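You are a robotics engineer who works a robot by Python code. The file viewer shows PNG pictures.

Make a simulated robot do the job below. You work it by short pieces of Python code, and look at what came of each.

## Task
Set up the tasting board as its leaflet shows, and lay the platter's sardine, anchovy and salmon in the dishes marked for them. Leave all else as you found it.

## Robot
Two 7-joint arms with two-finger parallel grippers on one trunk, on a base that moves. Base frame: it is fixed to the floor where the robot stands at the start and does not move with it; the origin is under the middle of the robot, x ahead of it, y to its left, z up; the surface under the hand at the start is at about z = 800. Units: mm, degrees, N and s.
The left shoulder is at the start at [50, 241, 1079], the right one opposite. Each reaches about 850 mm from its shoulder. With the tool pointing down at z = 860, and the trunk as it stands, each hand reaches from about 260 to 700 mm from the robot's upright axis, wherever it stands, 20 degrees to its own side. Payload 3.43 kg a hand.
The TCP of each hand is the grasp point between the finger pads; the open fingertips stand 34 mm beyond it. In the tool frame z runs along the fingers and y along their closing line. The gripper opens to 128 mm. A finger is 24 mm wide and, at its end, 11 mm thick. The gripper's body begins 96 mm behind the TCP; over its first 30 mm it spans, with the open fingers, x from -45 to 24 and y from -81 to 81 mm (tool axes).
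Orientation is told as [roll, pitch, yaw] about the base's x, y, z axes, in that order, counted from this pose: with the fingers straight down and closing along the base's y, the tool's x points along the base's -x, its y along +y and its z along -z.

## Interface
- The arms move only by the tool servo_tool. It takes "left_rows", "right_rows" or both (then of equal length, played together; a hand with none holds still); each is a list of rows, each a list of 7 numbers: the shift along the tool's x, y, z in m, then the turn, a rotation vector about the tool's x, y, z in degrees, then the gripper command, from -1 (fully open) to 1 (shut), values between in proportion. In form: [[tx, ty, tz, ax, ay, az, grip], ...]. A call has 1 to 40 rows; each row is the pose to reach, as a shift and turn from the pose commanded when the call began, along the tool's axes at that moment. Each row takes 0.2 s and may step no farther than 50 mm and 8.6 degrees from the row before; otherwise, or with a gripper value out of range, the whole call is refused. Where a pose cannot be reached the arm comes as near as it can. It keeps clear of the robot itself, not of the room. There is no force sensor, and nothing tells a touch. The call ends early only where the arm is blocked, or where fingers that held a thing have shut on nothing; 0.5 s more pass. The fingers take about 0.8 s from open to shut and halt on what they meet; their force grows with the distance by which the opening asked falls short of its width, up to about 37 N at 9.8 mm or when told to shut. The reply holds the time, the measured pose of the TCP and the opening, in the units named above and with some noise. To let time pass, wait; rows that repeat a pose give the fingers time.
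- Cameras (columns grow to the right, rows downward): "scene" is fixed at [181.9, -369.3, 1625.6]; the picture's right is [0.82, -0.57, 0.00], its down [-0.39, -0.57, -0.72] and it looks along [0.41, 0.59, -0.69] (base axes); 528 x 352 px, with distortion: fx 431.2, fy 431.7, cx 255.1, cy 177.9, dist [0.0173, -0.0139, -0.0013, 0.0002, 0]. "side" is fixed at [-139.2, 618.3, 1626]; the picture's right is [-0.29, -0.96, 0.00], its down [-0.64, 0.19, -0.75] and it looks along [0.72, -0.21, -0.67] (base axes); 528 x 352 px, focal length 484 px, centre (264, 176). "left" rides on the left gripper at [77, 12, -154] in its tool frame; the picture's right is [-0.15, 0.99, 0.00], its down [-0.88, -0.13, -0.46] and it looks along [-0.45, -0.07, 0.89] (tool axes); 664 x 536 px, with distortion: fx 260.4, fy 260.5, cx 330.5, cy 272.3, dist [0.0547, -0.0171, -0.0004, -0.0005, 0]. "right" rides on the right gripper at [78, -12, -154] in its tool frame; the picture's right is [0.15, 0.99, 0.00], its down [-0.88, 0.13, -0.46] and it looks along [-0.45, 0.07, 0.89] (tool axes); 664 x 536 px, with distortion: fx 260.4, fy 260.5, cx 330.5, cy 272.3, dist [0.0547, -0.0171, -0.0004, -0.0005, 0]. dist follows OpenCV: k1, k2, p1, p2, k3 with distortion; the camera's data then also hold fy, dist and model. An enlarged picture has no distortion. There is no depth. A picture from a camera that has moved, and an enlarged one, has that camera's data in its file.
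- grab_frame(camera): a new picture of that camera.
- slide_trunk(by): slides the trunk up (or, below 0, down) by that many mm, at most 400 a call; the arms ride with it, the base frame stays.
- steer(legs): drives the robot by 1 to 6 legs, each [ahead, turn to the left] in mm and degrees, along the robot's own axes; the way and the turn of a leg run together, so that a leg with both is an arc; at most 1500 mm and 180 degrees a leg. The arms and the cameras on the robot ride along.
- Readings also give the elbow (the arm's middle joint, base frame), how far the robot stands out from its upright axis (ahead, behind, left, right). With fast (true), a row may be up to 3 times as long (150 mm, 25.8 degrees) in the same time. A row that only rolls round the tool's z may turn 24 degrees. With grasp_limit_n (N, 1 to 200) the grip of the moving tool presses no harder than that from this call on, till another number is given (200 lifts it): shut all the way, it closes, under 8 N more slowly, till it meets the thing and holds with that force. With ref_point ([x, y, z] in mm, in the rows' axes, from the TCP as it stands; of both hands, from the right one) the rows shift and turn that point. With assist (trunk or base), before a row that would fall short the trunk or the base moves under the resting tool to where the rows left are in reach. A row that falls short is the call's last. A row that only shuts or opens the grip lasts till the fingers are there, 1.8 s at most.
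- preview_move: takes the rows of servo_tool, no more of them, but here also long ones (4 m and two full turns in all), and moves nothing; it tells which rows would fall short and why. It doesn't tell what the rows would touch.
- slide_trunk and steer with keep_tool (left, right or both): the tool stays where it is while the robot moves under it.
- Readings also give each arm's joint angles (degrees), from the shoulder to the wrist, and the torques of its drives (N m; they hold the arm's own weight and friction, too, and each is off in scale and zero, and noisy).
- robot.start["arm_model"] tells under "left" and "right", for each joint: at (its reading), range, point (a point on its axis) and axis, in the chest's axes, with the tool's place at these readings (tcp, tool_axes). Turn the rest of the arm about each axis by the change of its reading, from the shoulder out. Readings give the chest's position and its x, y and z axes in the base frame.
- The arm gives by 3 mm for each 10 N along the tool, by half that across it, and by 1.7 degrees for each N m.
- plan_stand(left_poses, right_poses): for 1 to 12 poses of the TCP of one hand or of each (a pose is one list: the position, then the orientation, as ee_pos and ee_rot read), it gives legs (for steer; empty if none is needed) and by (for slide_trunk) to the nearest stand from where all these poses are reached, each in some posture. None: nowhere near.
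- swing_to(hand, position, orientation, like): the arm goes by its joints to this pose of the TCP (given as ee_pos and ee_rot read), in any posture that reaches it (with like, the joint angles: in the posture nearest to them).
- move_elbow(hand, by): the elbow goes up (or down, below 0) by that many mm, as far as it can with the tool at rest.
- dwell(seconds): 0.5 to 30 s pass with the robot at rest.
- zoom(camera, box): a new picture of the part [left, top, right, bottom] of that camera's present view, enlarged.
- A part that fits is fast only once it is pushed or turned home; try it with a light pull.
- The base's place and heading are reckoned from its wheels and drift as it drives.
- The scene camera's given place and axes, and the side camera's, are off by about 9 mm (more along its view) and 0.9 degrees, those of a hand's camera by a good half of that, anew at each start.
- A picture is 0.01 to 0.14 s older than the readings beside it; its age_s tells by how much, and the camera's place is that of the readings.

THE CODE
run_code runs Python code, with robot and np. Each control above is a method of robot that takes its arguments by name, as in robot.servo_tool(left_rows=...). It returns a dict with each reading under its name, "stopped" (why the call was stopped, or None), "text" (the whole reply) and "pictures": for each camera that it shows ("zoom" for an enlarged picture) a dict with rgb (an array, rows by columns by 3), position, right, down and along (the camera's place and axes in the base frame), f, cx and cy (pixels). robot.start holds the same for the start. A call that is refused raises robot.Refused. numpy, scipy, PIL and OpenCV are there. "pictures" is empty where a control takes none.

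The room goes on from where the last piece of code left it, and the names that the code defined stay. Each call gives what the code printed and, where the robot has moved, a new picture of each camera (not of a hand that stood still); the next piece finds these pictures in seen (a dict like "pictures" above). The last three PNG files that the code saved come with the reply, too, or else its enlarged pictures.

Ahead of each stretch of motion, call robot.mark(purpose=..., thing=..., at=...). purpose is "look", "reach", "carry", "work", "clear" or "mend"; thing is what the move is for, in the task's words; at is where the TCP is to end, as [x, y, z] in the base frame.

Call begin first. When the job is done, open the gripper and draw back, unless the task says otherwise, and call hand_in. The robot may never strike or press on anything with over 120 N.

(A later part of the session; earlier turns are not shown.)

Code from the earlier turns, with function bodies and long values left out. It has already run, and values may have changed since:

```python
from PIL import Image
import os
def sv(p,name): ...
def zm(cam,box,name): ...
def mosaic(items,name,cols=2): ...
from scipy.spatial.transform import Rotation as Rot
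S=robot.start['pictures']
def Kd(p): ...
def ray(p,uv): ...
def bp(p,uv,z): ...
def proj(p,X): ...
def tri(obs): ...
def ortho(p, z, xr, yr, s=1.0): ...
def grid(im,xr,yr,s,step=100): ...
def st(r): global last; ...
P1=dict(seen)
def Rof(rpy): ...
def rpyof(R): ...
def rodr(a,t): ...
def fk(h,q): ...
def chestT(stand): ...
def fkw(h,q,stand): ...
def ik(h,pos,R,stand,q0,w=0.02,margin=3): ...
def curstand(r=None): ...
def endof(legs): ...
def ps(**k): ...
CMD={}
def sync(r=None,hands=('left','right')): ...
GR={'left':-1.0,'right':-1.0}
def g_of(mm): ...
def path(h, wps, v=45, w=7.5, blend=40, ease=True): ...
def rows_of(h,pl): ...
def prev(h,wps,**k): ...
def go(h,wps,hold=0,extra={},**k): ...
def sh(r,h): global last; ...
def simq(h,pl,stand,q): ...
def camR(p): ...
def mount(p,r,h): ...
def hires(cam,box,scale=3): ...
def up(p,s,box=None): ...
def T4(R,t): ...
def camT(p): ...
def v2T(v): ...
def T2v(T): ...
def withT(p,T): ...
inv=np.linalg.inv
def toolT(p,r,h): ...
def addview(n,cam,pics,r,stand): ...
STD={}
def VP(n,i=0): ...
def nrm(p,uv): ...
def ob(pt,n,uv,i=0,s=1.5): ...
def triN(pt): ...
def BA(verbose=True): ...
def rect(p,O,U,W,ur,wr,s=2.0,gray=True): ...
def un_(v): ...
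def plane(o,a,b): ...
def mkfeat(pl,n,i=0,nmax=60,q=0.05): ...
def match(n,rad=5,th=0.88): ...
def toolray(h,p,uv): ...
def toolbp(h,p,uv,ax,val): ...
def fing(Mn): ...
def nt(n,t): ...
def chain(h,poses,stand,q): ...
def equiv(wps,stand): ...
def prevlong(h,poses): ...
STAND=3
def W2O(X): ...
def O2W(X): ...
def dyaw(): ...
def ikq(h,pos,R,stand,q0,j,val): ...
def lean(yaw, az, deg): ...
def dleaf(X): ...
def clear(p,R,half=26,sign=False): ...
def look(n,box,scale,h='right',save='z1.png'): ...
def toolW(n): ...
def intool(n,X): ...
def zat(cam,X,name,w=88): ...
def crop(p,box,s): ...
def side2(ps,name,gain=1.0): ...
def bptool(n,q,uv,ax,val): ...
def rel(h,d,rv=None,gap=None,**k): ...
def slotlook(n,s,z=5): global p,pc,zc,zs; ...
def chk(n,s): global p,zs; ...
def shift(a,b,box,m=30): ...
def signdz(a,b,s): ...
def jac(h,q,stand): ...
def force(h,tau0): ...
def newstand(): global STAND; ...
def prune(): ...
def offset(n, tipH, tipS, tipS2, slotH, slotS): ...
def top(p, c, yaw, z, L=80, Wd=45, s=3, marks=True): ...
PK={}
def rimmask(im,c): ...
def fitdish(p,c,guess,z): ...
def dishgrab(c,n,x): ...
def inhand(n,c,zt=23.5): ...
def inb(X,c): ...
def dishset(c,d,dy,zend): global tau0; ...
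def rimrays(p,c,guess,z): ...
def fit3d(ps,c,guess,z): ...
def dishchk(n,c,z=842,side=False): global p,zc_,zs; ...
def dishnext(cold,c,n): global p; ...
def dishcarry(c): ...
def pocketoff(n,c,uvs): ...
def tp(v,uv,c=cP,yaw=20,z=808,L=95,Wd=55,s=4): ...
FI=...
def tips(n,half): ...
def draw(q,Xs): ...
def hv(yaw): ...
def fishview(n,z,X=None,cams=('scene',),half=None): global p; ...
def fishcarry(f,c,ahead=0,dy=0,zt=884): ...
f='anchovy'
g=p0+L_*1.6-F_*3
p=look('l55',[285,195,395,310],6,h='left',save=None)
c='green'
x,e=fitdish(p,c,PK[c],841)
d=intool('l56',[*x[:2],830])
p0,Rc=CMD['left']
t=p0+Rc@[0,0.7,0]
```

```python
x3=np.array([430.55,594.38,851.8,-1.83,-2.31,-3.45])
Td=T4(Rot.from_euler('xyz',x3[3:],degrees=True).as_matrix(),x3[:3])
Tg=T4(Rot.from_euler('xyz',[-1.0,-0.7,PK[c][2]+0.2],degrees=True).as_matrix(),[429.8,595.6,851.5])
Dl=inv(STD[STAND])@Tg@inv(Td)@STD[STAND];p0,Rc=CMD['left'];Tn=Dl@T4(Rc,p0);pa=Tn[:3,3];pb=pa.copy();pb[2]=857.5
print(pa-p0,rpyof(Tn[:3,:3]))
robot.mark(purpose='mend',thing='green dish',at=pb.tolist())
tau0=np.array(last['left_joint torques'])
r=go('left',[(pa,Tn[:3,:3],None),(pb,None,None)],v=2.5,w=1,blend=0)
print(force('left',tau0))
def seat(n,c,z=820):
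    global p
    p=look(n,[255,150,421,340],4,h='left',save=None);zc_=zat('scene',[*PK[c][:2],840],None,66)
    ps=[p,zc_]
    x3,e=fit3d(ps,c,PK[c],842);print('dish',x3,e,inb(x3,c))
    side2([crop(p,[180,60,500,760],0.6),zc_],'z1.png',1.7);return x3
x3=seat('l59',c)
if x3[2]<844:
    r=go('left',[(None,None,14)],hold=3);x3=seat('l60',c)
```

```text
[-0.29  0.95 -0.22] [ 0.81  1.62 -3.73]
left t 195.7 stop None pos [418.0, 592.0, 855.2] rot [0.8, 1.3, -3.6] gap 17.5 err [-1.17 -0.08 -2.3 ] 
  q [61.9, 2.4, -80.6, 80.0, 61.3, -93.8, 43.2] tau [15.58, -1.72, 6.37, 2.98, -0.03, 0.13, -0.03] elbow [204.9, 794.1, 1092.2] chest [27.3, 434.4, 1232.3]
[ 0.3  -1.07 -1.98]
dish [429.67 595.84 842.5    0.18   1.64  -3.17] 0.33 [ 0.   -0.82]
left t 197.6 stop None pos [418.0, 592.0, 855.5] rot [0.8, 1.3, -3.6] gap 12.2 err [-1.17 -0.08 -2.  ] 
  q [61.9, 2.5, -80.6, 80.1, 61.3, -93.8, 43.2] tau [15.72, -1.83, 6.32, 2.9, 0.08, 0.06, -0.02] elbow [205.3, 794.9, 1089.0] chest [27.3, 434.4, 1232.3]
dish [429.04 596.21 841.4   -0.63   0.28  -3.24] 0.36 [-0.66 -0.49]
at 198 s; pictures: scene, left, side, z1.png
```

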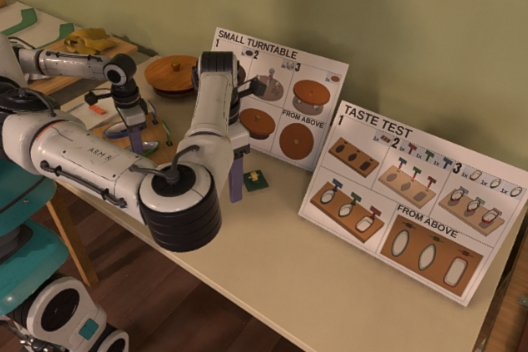

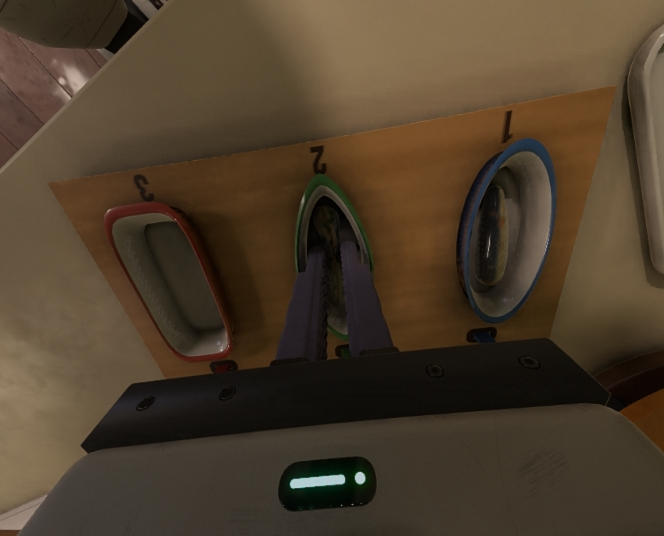

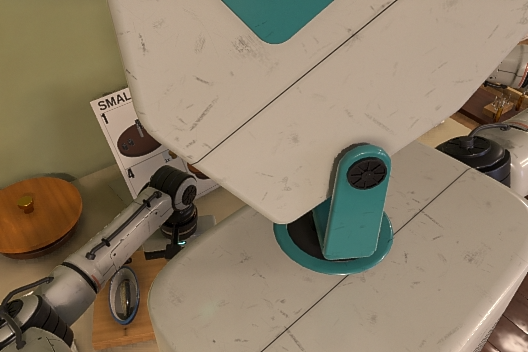

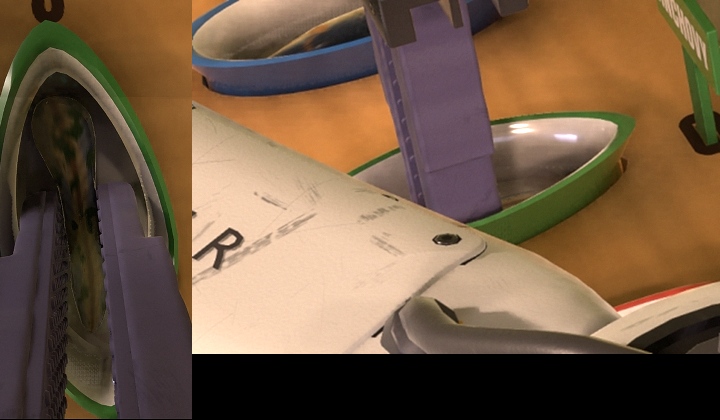

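```python
p0,Rc=CMD['left'];t=p0+[2.5,-0.3,0];t[2]=873
robot.mark(purpose='clear',thing=f,at=[float(t[0]),float(t[1]),900])
r=go('left',[(t,[0,0,PK[c][2]+dyaw()],None)],v=6)
r=go('left',[(None,None,21.5)],hold=3)
x3=seat('l61',c)
```

```text
left t 198.9 stop None pos [421.7, 591.0, 871.2] rot [0.1, -0.2, -3.5] gap 13.6 err [ 0.03 -0.78 -1.8 ] 
  q [63.6, 3.4, -80.2, 82.3, 62.6, -93.7, 44.2] tau [15.46, -1.99, 6.57, 2.52, 0.05, 0.08, -0.03] elbow [205.3, 802.3, 1096.7] chest [27.3, 434.4, 1232.3]
left t 200.0 stop None pos [421.7, 591.1, 871.3] rot [0.1, -0.1, -3.6] gap 21.9 err [ 0.03 -0.68 -1.7 ] 
  q [63.5, 3.4, -80.2, 82.3, 62.6, -93.8, 44.2] tau [15.78, -2.04, 6.43, 2.87, 0.15, 0.17, -0.01] elbow [205.3, 802.3, 1096.7] chest [27.3, 434.5, 1232.3]
dish [429.11 595.69 841.58  -0.67   0.27  -3.69] 0.37 [-0.55 -1.01]
at 200 s; pictures: scene, left, side, z1.png
```

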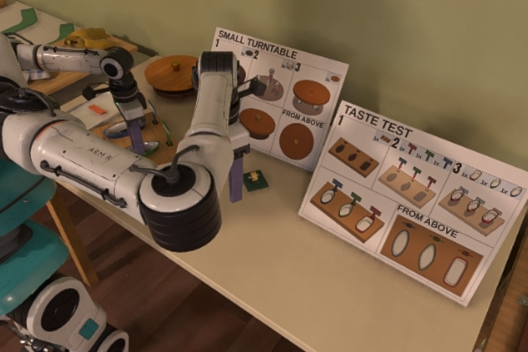

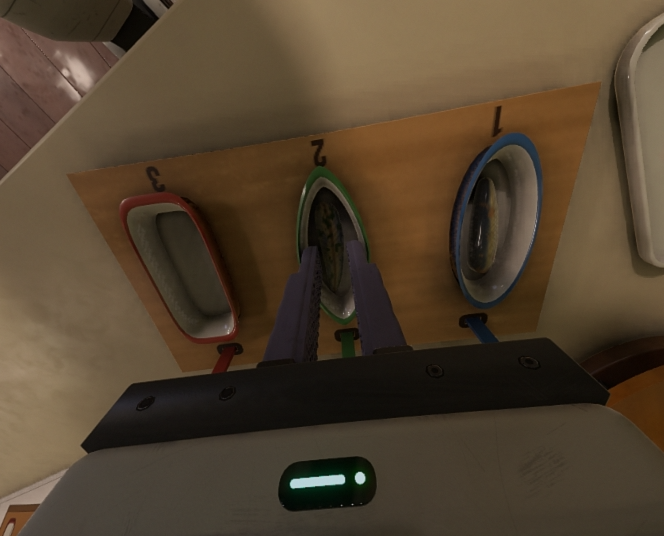

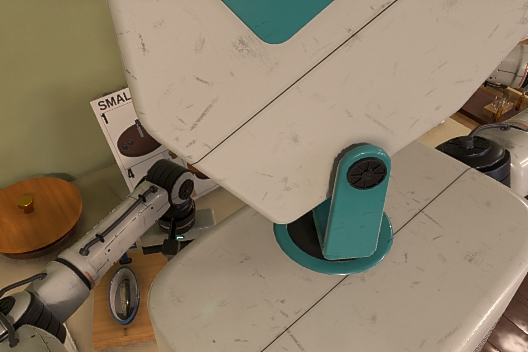

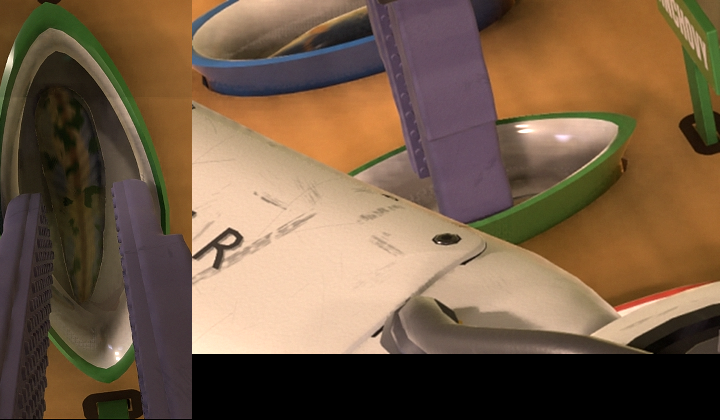

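```python
r=go('left',[(t+[0,0,10],None,None)],v=6)
x3=seat('l62',c)
if x3[2]<843:
    f='salmon';g=W2O([*FI[f][:2],865])
    robot.mark(purpose='reach',thing=f,at=[float(g[0]),float(g[1]),840])
    r=go('left',[([*t[:2],920],None,None),([g[0]+3,g[1]-40,915],[0,0,FI[f][2]+dyaw()],36),([*g[:2],888],None,None),(g,None,None)],v=40)
    p=look('l63',[255,150,421,330],4,h='left',save=None);Tl=toolW('l63');print(Tl[:3,3])
    side2([dict(rgb=top(p,Tl[:2,3],rpyof(Tl[:3,:3])[2],811,L=44,Wd=30,s=4)),zat('scene',[*FI[f][:2],812],None,44),zat('scene',[433,650,835],None,88)],'z1.png',1.2)
```

```text
left t 200.8 stop None pos [421.6, 590.7, 882.9] rot [0.0, -0.1, -3.6] gap 21.9 err [-0.07 -1.08 -0.1 ] 
  q [64.3, 3.4, -79.4, 83.0, 63.2, -94.9, 44.5] tau [16.35, -2.08, 6.8, 2.5, 0.16, 0.01, -0.07] elbow [208.7, 801.4, 1100.8] chest [27.3, 434.4, 1232.3]
dish [429.18 595.29 841.69  -0.55   0.12  -3.92] 0.3 [-0.44 -1.4 ]
left t 203.9 stop None pos [395.8, 896.7, 862.1] rot [-0.1, -0.2, -71.4] gap 35.8 err [-0.32 -0.44 -2.86] 
  q [67.8, 35.2, -78.1, 74.3, 73.2, -83.9, -61.2] tau [17.62, 2.03, 6.73, 1.85, -0.1, 0.14, 0.01] elbow [98.8, 928.7, 1137.0] chest [27.3, 434.4, 1232.3]
[408.72 901.13 862.39]
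at 204 s; pictures: scene, left, side, z1.png
```

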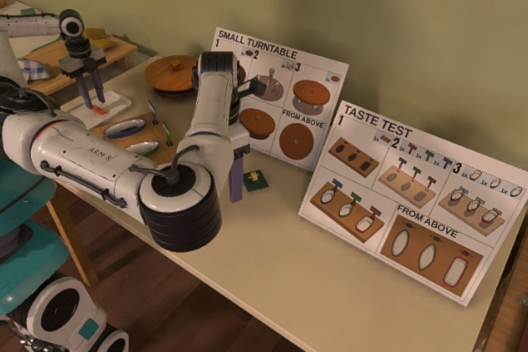

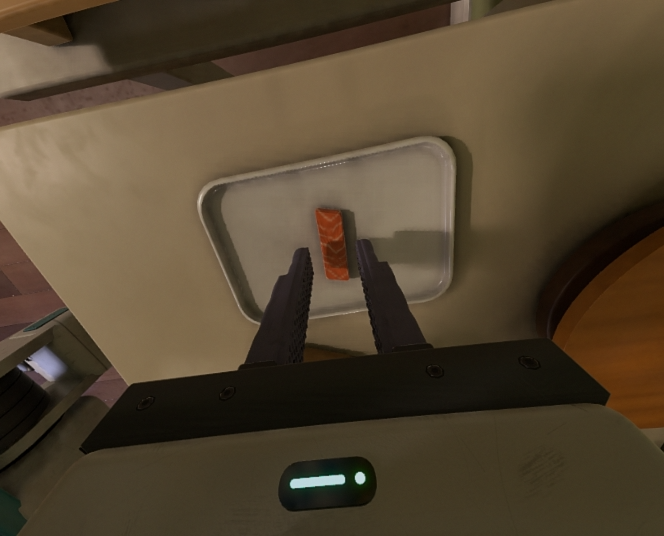

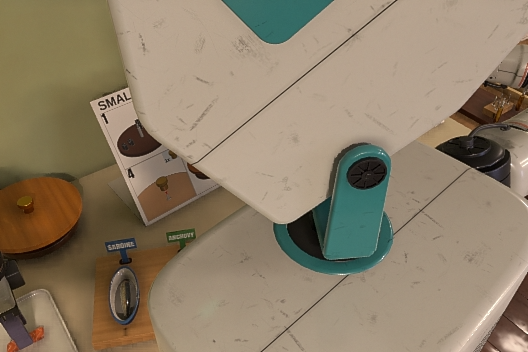

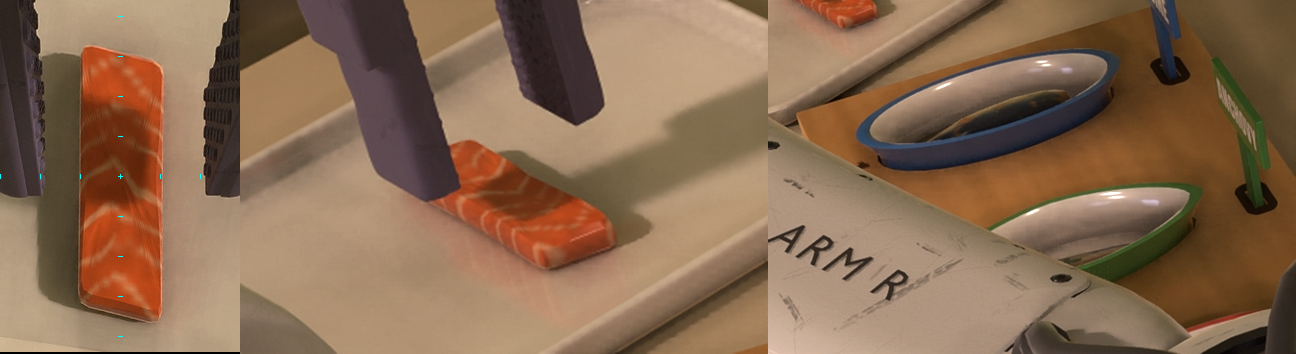

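```python
p0,Rc=CMD['left'];g=p0+Rc@[1.0,0,0];g[2]=841.2
r=go('left',[(g,None,30)],v=9)
r=go('left',[(None,None,16)],hold=3,extra=dict(grasp_limit_n=2.5))
robot.mark(purpose='carry',thing=f,at=[*map(float,W2O([*PK['red'][:2],868]))])
r=go('left',[(g+[0,0,18],None,None)],v=7)
p=look('l64',[255,150,421,330],4,h='left',save=None);Tl=toolW('l64');print(Tl[:3,3])
side2([dict(rgb=top(p,Tl[:2,3],rpyof(Tl[:3,:3])[2],828,L=44,Wd=30,s=4)),zat('scene',[*FI[f][:2],818],None,44)],'z1.png',1.2)
```

```text
left t 205.0 stop None pos [394.9, 897.9, 839.6] rot [-0.2, -0.1, -71.4] gap 29.8 err [-0.9  -0.19 -1.6 ] 
  q [65.7, 34.3, -78.6, 71.9, 72.0, -81.5, -62.3] tau [17.64, 2.12, 6.42, 1.86, -0.07, 0.18, 0.01] elbow [100.7, 926.7, 1126.5] chest [27.3, 434.4, 1232.3]
left t 207.0 stop None pos [394.8, 898.0, 839.9] rot [-0.1, -0.1, -71.4] gap 14.1 err [-1.   -0.09 -1.3 ] 
  q [65.8, 34.3, -78.6, 72.0, 72.0, -81.5, -62.3] tau [17.41, 1.85, 6.43, 1.61, 0.02, 0.08, -0.02] elbow [100.7, 926.7, 1126.5] chest [27.3, 434.4, 1232.3]
left t 208.2 stop None pos [396.2, 897.3, 857.6] rot [-0.1, -0.1, -71.4] gap 14.1 err [ 0.4  -0.79 -1.6 ] 
  q [68.2, 35.4, -79.6, 74.0, 73.8, -82.9, -61.2] tau [18.41, 1.79, 7.06, 1.75, 0.1, 0.02, 0.01] elbow [98.3, 932.3, 1138.7] chest [27.1, 435.0, 1230.9]
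[408.42 901.41 857.81]
at 208 s; pictures: scene, left, side, z1.png
```

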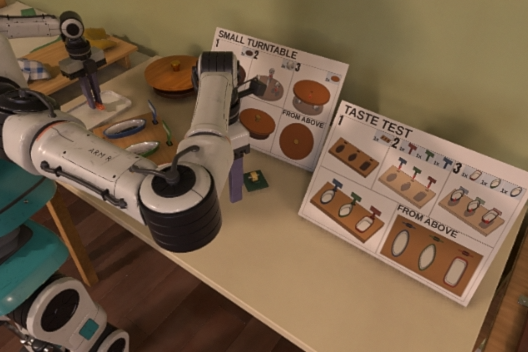

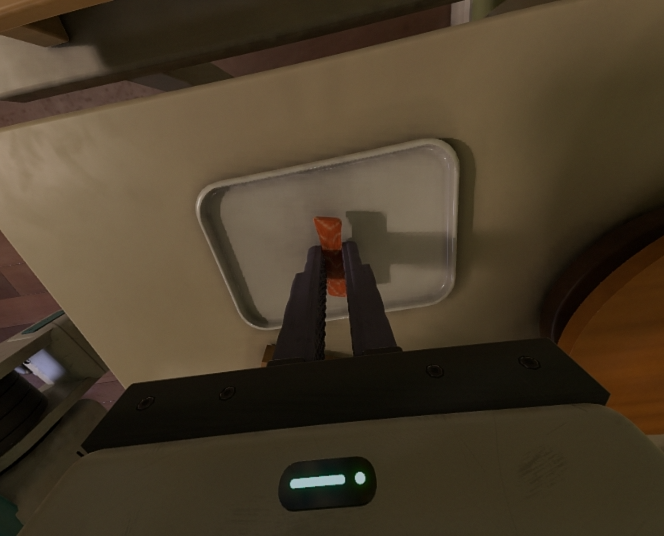

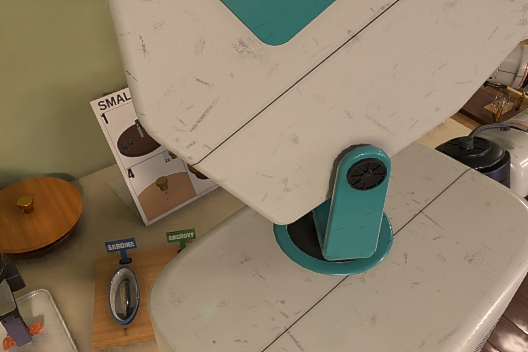

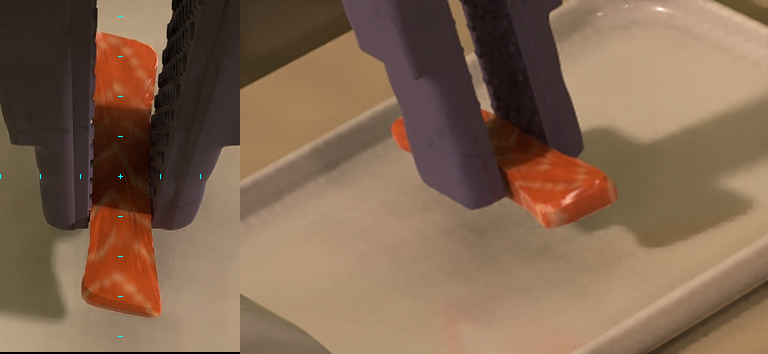

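```python
c='red';fishcarry(f,c,ahead=0,zt=889)
fishview('l65',841)
x,e=fitdish(p,c,PK[c],841);d=intool('l65',[*x[:2],835]);print(x,e,d)
if abs(d[1])<3.5 and abs(d[0])<6 and e<0.6:
    p0,Rc=CMD['left'];t=p0+Rc@[d[0],d[1]+0.3,0];t[2]=868
    r=go('left',[(t,None,None)],v=8)
    robot.mark(purpose='clear',thing=f,at=[float(t[0]),float(t[1]),900])
    r=go('left',[(None,None,23)],hold=3)
p=look('l66',[255,150,421,340],4,h='left',save=None)
addview('r66','right',[hires('right',[0,150,166,300],4)],last,STAND);pr=VP('r66')
print(fit3d([p,pr],c,PK[c],841))
side2([crop(p,[180,60,500,760],0.75),pr],'z1.png',1.5)
```

```text
18 every row is in reach
left t 211.9 stop None pos [415.0, 473.5, 888.7] rot [-0.1, -0.2, -3.5] gap 14.1 err [ 0.87  1.05 -0.29] 
  q [62.5, -13.5, -81.1, 75.3, 60.0, -96.8, 53.5] tau [13.93, -2.9, 6.09, 3.35, -0.01, 0.15, -0.03] elbow [232.7, 715.4, 1097.6] chest [27.0, 433.9, 1232.4]
tool [420.92 477.32 888.6 ] [-0.12 -0.15 -4.28]
[408.11 477.7   -3.72  46.42  25.89] 0.2555684173763272 [12.95 -0.47 53.56]
(array([421.89, 476.61, 841.48,   0.28,  -0.07,  -4.48]), 0.2)
at 212 s; pictures: scene, left, side, z1.png
```

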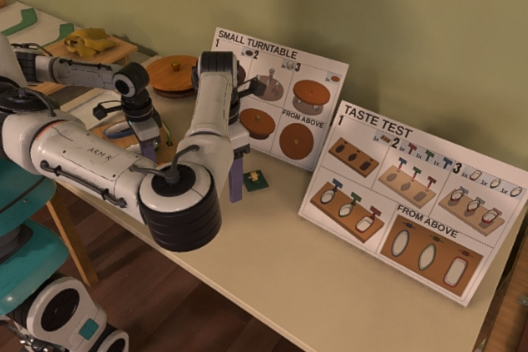

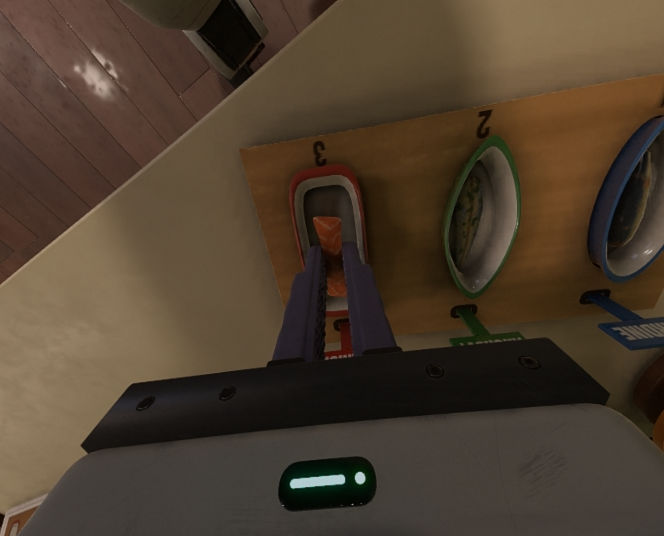

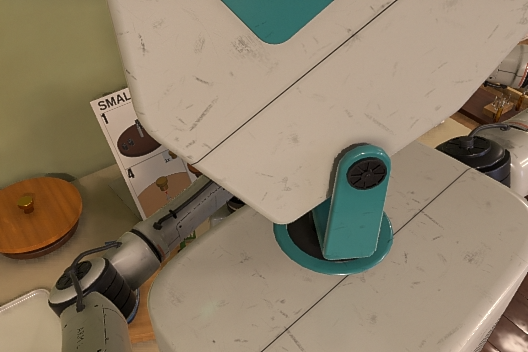

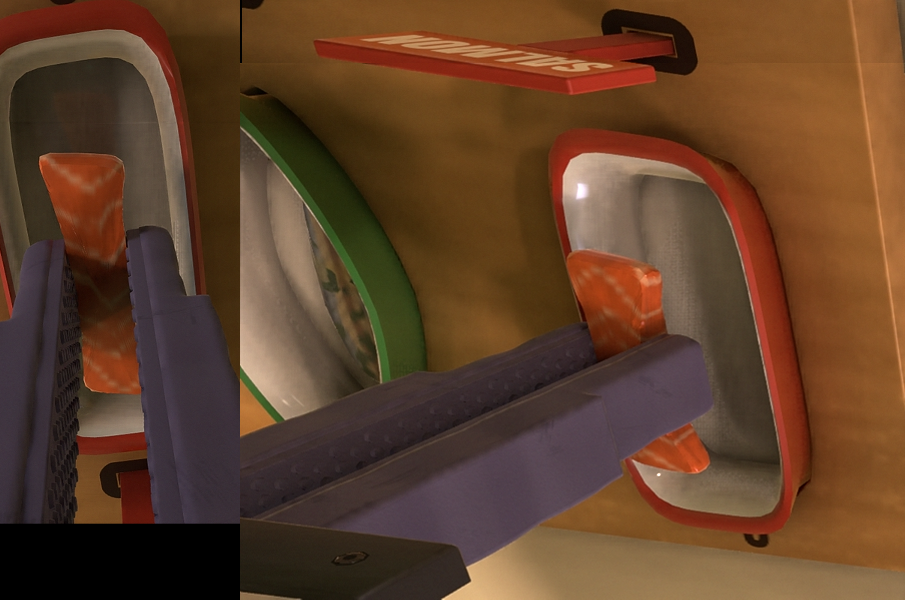

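```python
p0,Rc=CMD['left'];t=p0+[0.8,-0.4,0];t[2]=868
r=go('left',[(t,None,None)],v=8)
robot.mark(purpose='clear',thing=f,at=[float(t[0]),float(t[1]),900])
r=go('left',[(None,None,23)],hold=3)
def redchk(n):
    global p
    p=look('l'+n,[255,150,421,340],4,h='left',save=None)
    addview('r'+n,'right',[hires('right',[0,150,166,300],4)],last,STAND);pr=VP('r'+n)
    x=fit3d([p,pr],c,PK[c],841);print(x)
    side2([crop(p,[160,60,500,760],0.7),crop(pr,[0,0,664,600],0.8)],'z1.png',1.5);return x[0]
x=redchk('67')
```

```text
left t 213.0 stop None pos [413.5, 471.8, 867.2] rot [-0.1, -0.2, -3.5] gap 14.1 err [-1.43 -0.25 -0.8 ] 
  q [60.7, -13.7, -82.6, 73.2, 58.5, -94.3, 52.4] tau [13.82, -3.08, 5.83, 3.48, 0.0, 0.15, -0.03] elbow [229.5, 712.3, 1089.9] chest [27.0, 433.8, 1232.4]
left t 214.6 stop None pos [413.5, 471.9, 867.1] rot [-0.1, -0.2, -3.5] gap 23.2 err [-1.43 -0.15 -0.9 ] 
  q [60.7, -13.7, -82.6, 73.2, 58.5, -94.3, 52.4] tau [14.11, -3.58, 5.98, 3.36, 0.07, 0.1, -0.05] elbow [229.5, 712.3, 1089.9] chest [27.0, 433.8, 1232.4]
(array([421.4 , 476.43, 840.84,  -1.33,   0.51,  -2.94]), 0.35)
at 215 s; pictures: scene, left, side, z1.png
```

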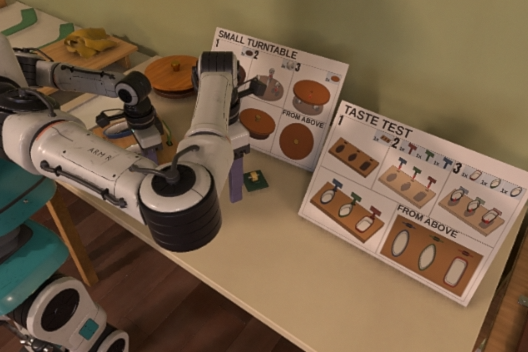

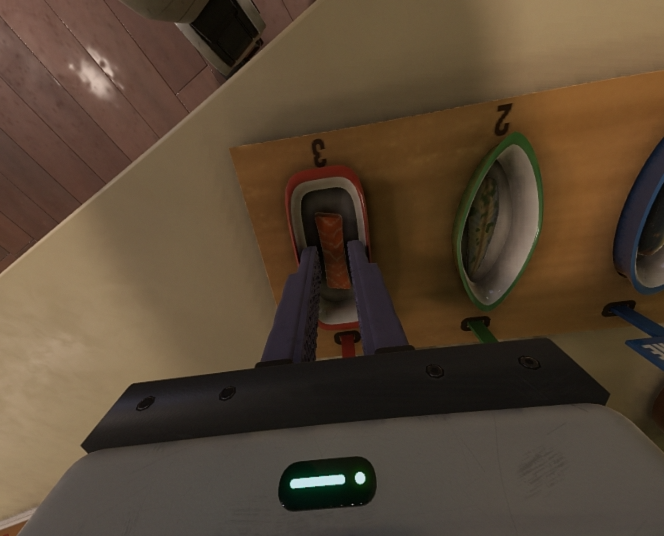

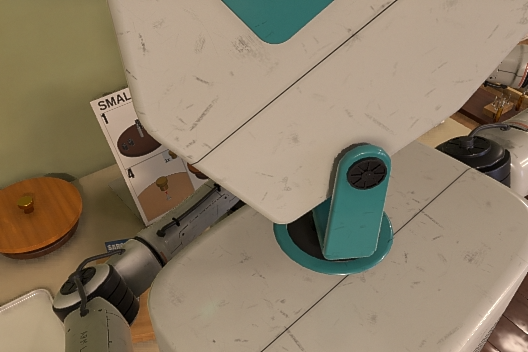

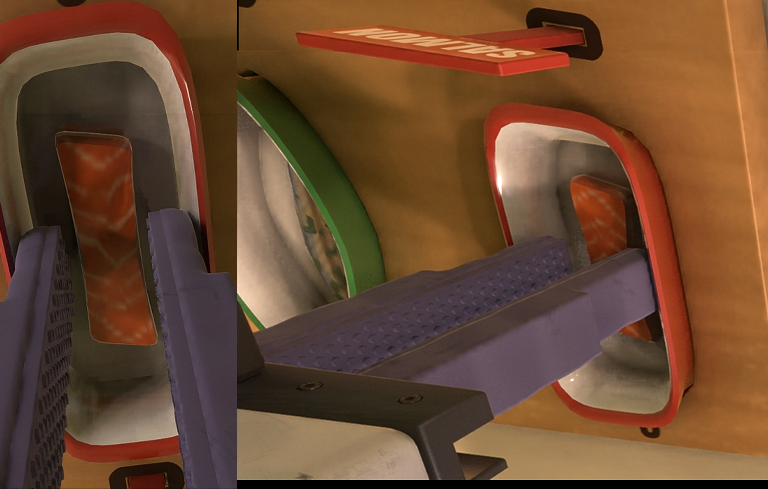

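```python
r=go('left',[(t+[0,0,2],None,19)],hold=1)
r=go('left',[(t+[0,0,14],None,None)],v=7)
x=redchk('68')
if x[2]<843:
    e_=W2O([400,640,1010])
    robot.mark(purpose='clear',thing='tasting board',at=e_.tolist())
    pl=path('left',[([*t[:2],945],None,None),(e_,None,128)],v=35)
    rr=[[0,0,0,0,0,0,float(g_of(76+(128-76)*min(1,(i+1)/5)))] for i in range(len(pl)+2)]
    pl+=[pl[-1]]*2
    r=robot.servo_tool(left_rows=rows_of('left',pl),right_rows=rr,grasp_limit_n=200);CMD['left']=pl[-1][:2];GR['left']=-1;GR['right']=-1;sh(r,'left');print(r['right_finger_gap'])
    p=look('l69',[120,110,480,360],3,h='left',save=None)
    Image.fromarray(np.clip(p['rgb'][::-1,::-1]*1.4,0,255).astype('uint8')).save('z1.png')
    for k in PK:
        ps=[p]+([zat('scene',[*PK[k][:2],840],None,66)] if k!='red' else [VP('r68')])
        x3,e=fit3d(ps,k,PK[k],841);print(k,x3,e,inb(x3,k))
```

```text
left t 215.6 stop None pos [413.4, 471.2, 869.0] rot [-0.1, -0.2, -3.5] gap 17.0 err [-1.53 -0.85 -1.  ] 
  q [60.8, -13.7, -82.5, 73.4, 58.6, -94.4, 52.4] tau [13.83, -3.44, 5.92, 3.08, 0.05, 0.09, -0.03] elbow [229.5, 712.3, 1089.9] chest [27.0, 433.8, 1232.4]
left t 216.4 stop None pos [413.6, 471.3, 879.4] rot [-0.1, -0.2, -3.5] gap 17.0 err [-1.33 -0.75 -2.6 ] 
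  q [62.6, -13.6, -82.7, 74.5, 60.5, -95.1, 53.5] tau [14.74, -3.04, 6.38, 3.23, 0.17, -0.02, 0.01] elbow [236.2, 711.4, 1098.9] chest [27.0, 433.8, 1232.4]
(array([421.49, 476.7 , 840.98,  -0.38,   0.18,  -3.76]), 0.22)
left t 218.6 stop None pos [389.9, 633.9, 1010.6] rot [-0.1, -0.2, -3.4] gap 127.6 err [-1.05 -1.55  0.62] 
  q [83.6, 14.4, -80.3, 97.5, 84.8, -98.7, 50.9] tau [16.48, -0.35, 7.68, 0.19, 0.12, 0.0, -0.01] elbow [199.6, 863.1, 1200.3] chest [27.1, 433.8, 1232.0]
127.8
red [422.14 475.23 842.83  -0.51  -0.48  -4.43] 0.29 [ 1.47 -1.35]
green [429.46 594.7  842.23  -0.47   0.33  -3.95] 0.26 [-0.13 -1.97]
blue [438.55 715.94 842.28  -1.11   0.09  -4.07] 0.19 [ 0.49 -0.17]
at 219 s; pictures: scene, right, left, side, z1.png
```

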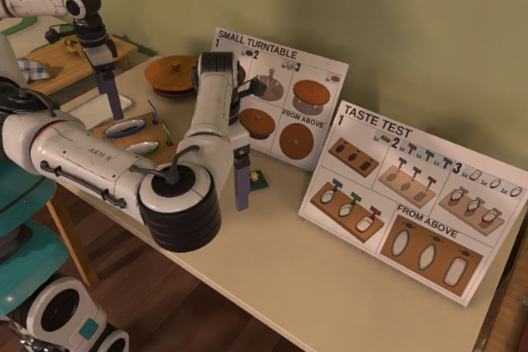

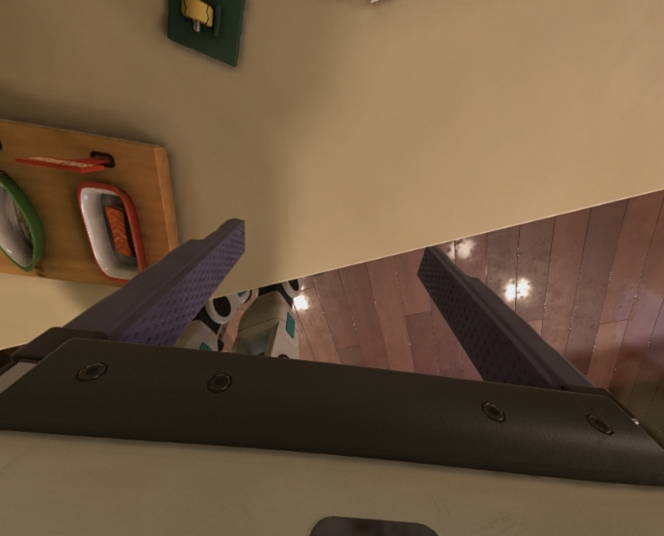

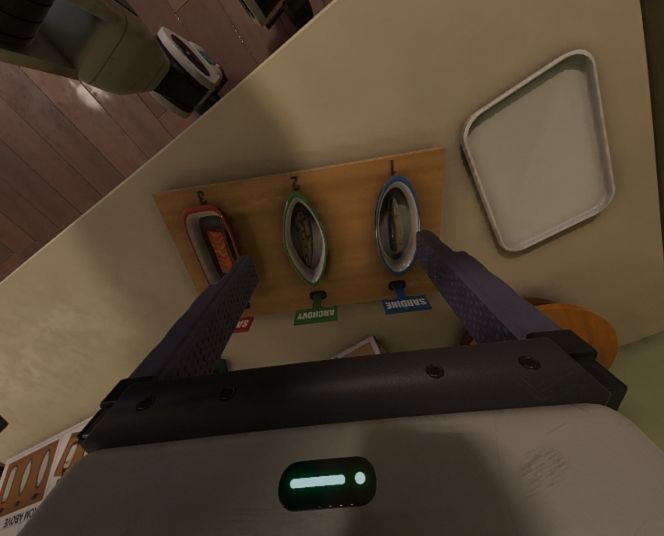

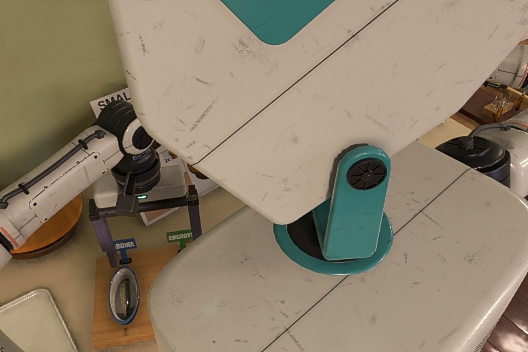

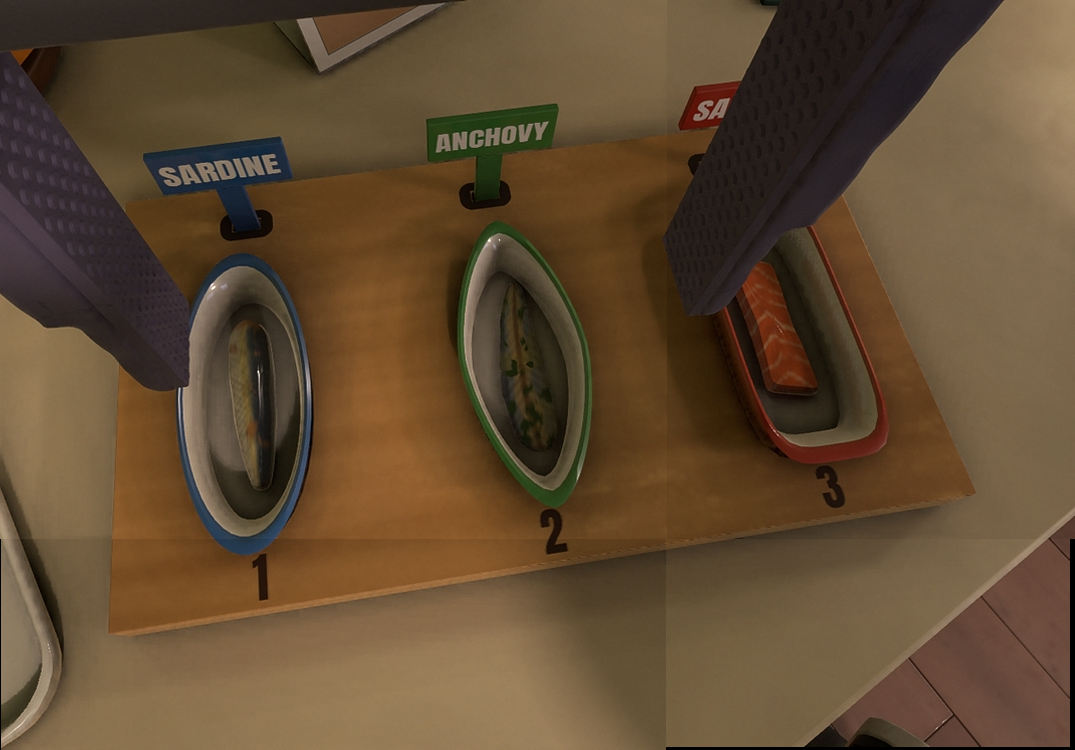

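```python
for cam,ref,boxes in (('scene',S['scene'],{'taste leaflet':[380,130,480,260],'turntable leaflet':[290,60,340,120],'turntable':[148,58,185,95]}),('side',P1['side'],{'platter':[36,286,70,325],'board':[90,322,140,350]})):
    now=robot.grab_frame(camera=cam)['pictures'][cam]
    for k,b in boxes.items(): print(k,shift(ref,now,b,m=6) if b[3]<346 else shift(ref,now,[b[0],b[1]+4,112,349],m=3))
Image.fromarray(np.hstack([top(p,PK[k],PK[k][2],z,L=55,Wd=28,s=4) for k,z in(('blue',826),('green',821),('red',826))])).save('z1.png')
```

```text
taste leaflet (array([0.01, 0.01], dtype=float32), 0.9634846448898315)
turntable leaflet (array([-0.05, -0.05], dtype=float32), 0.961615800857544)
turntable (array([0.37, 0.  ], dtype=float32), 0.9147413372993469)
platter (array([-0.05,  0.06], dtype=float32), 0.9524140357971191)
board (array([-0.29, -0.02], dtype=float32), 0.8215682506561279)
at 219 s; pictures: z1.png
```

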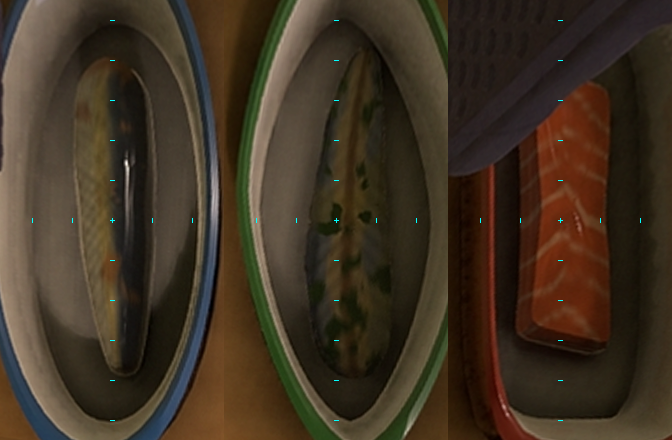

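Request:
hand_in()

```text
Handed in.
```

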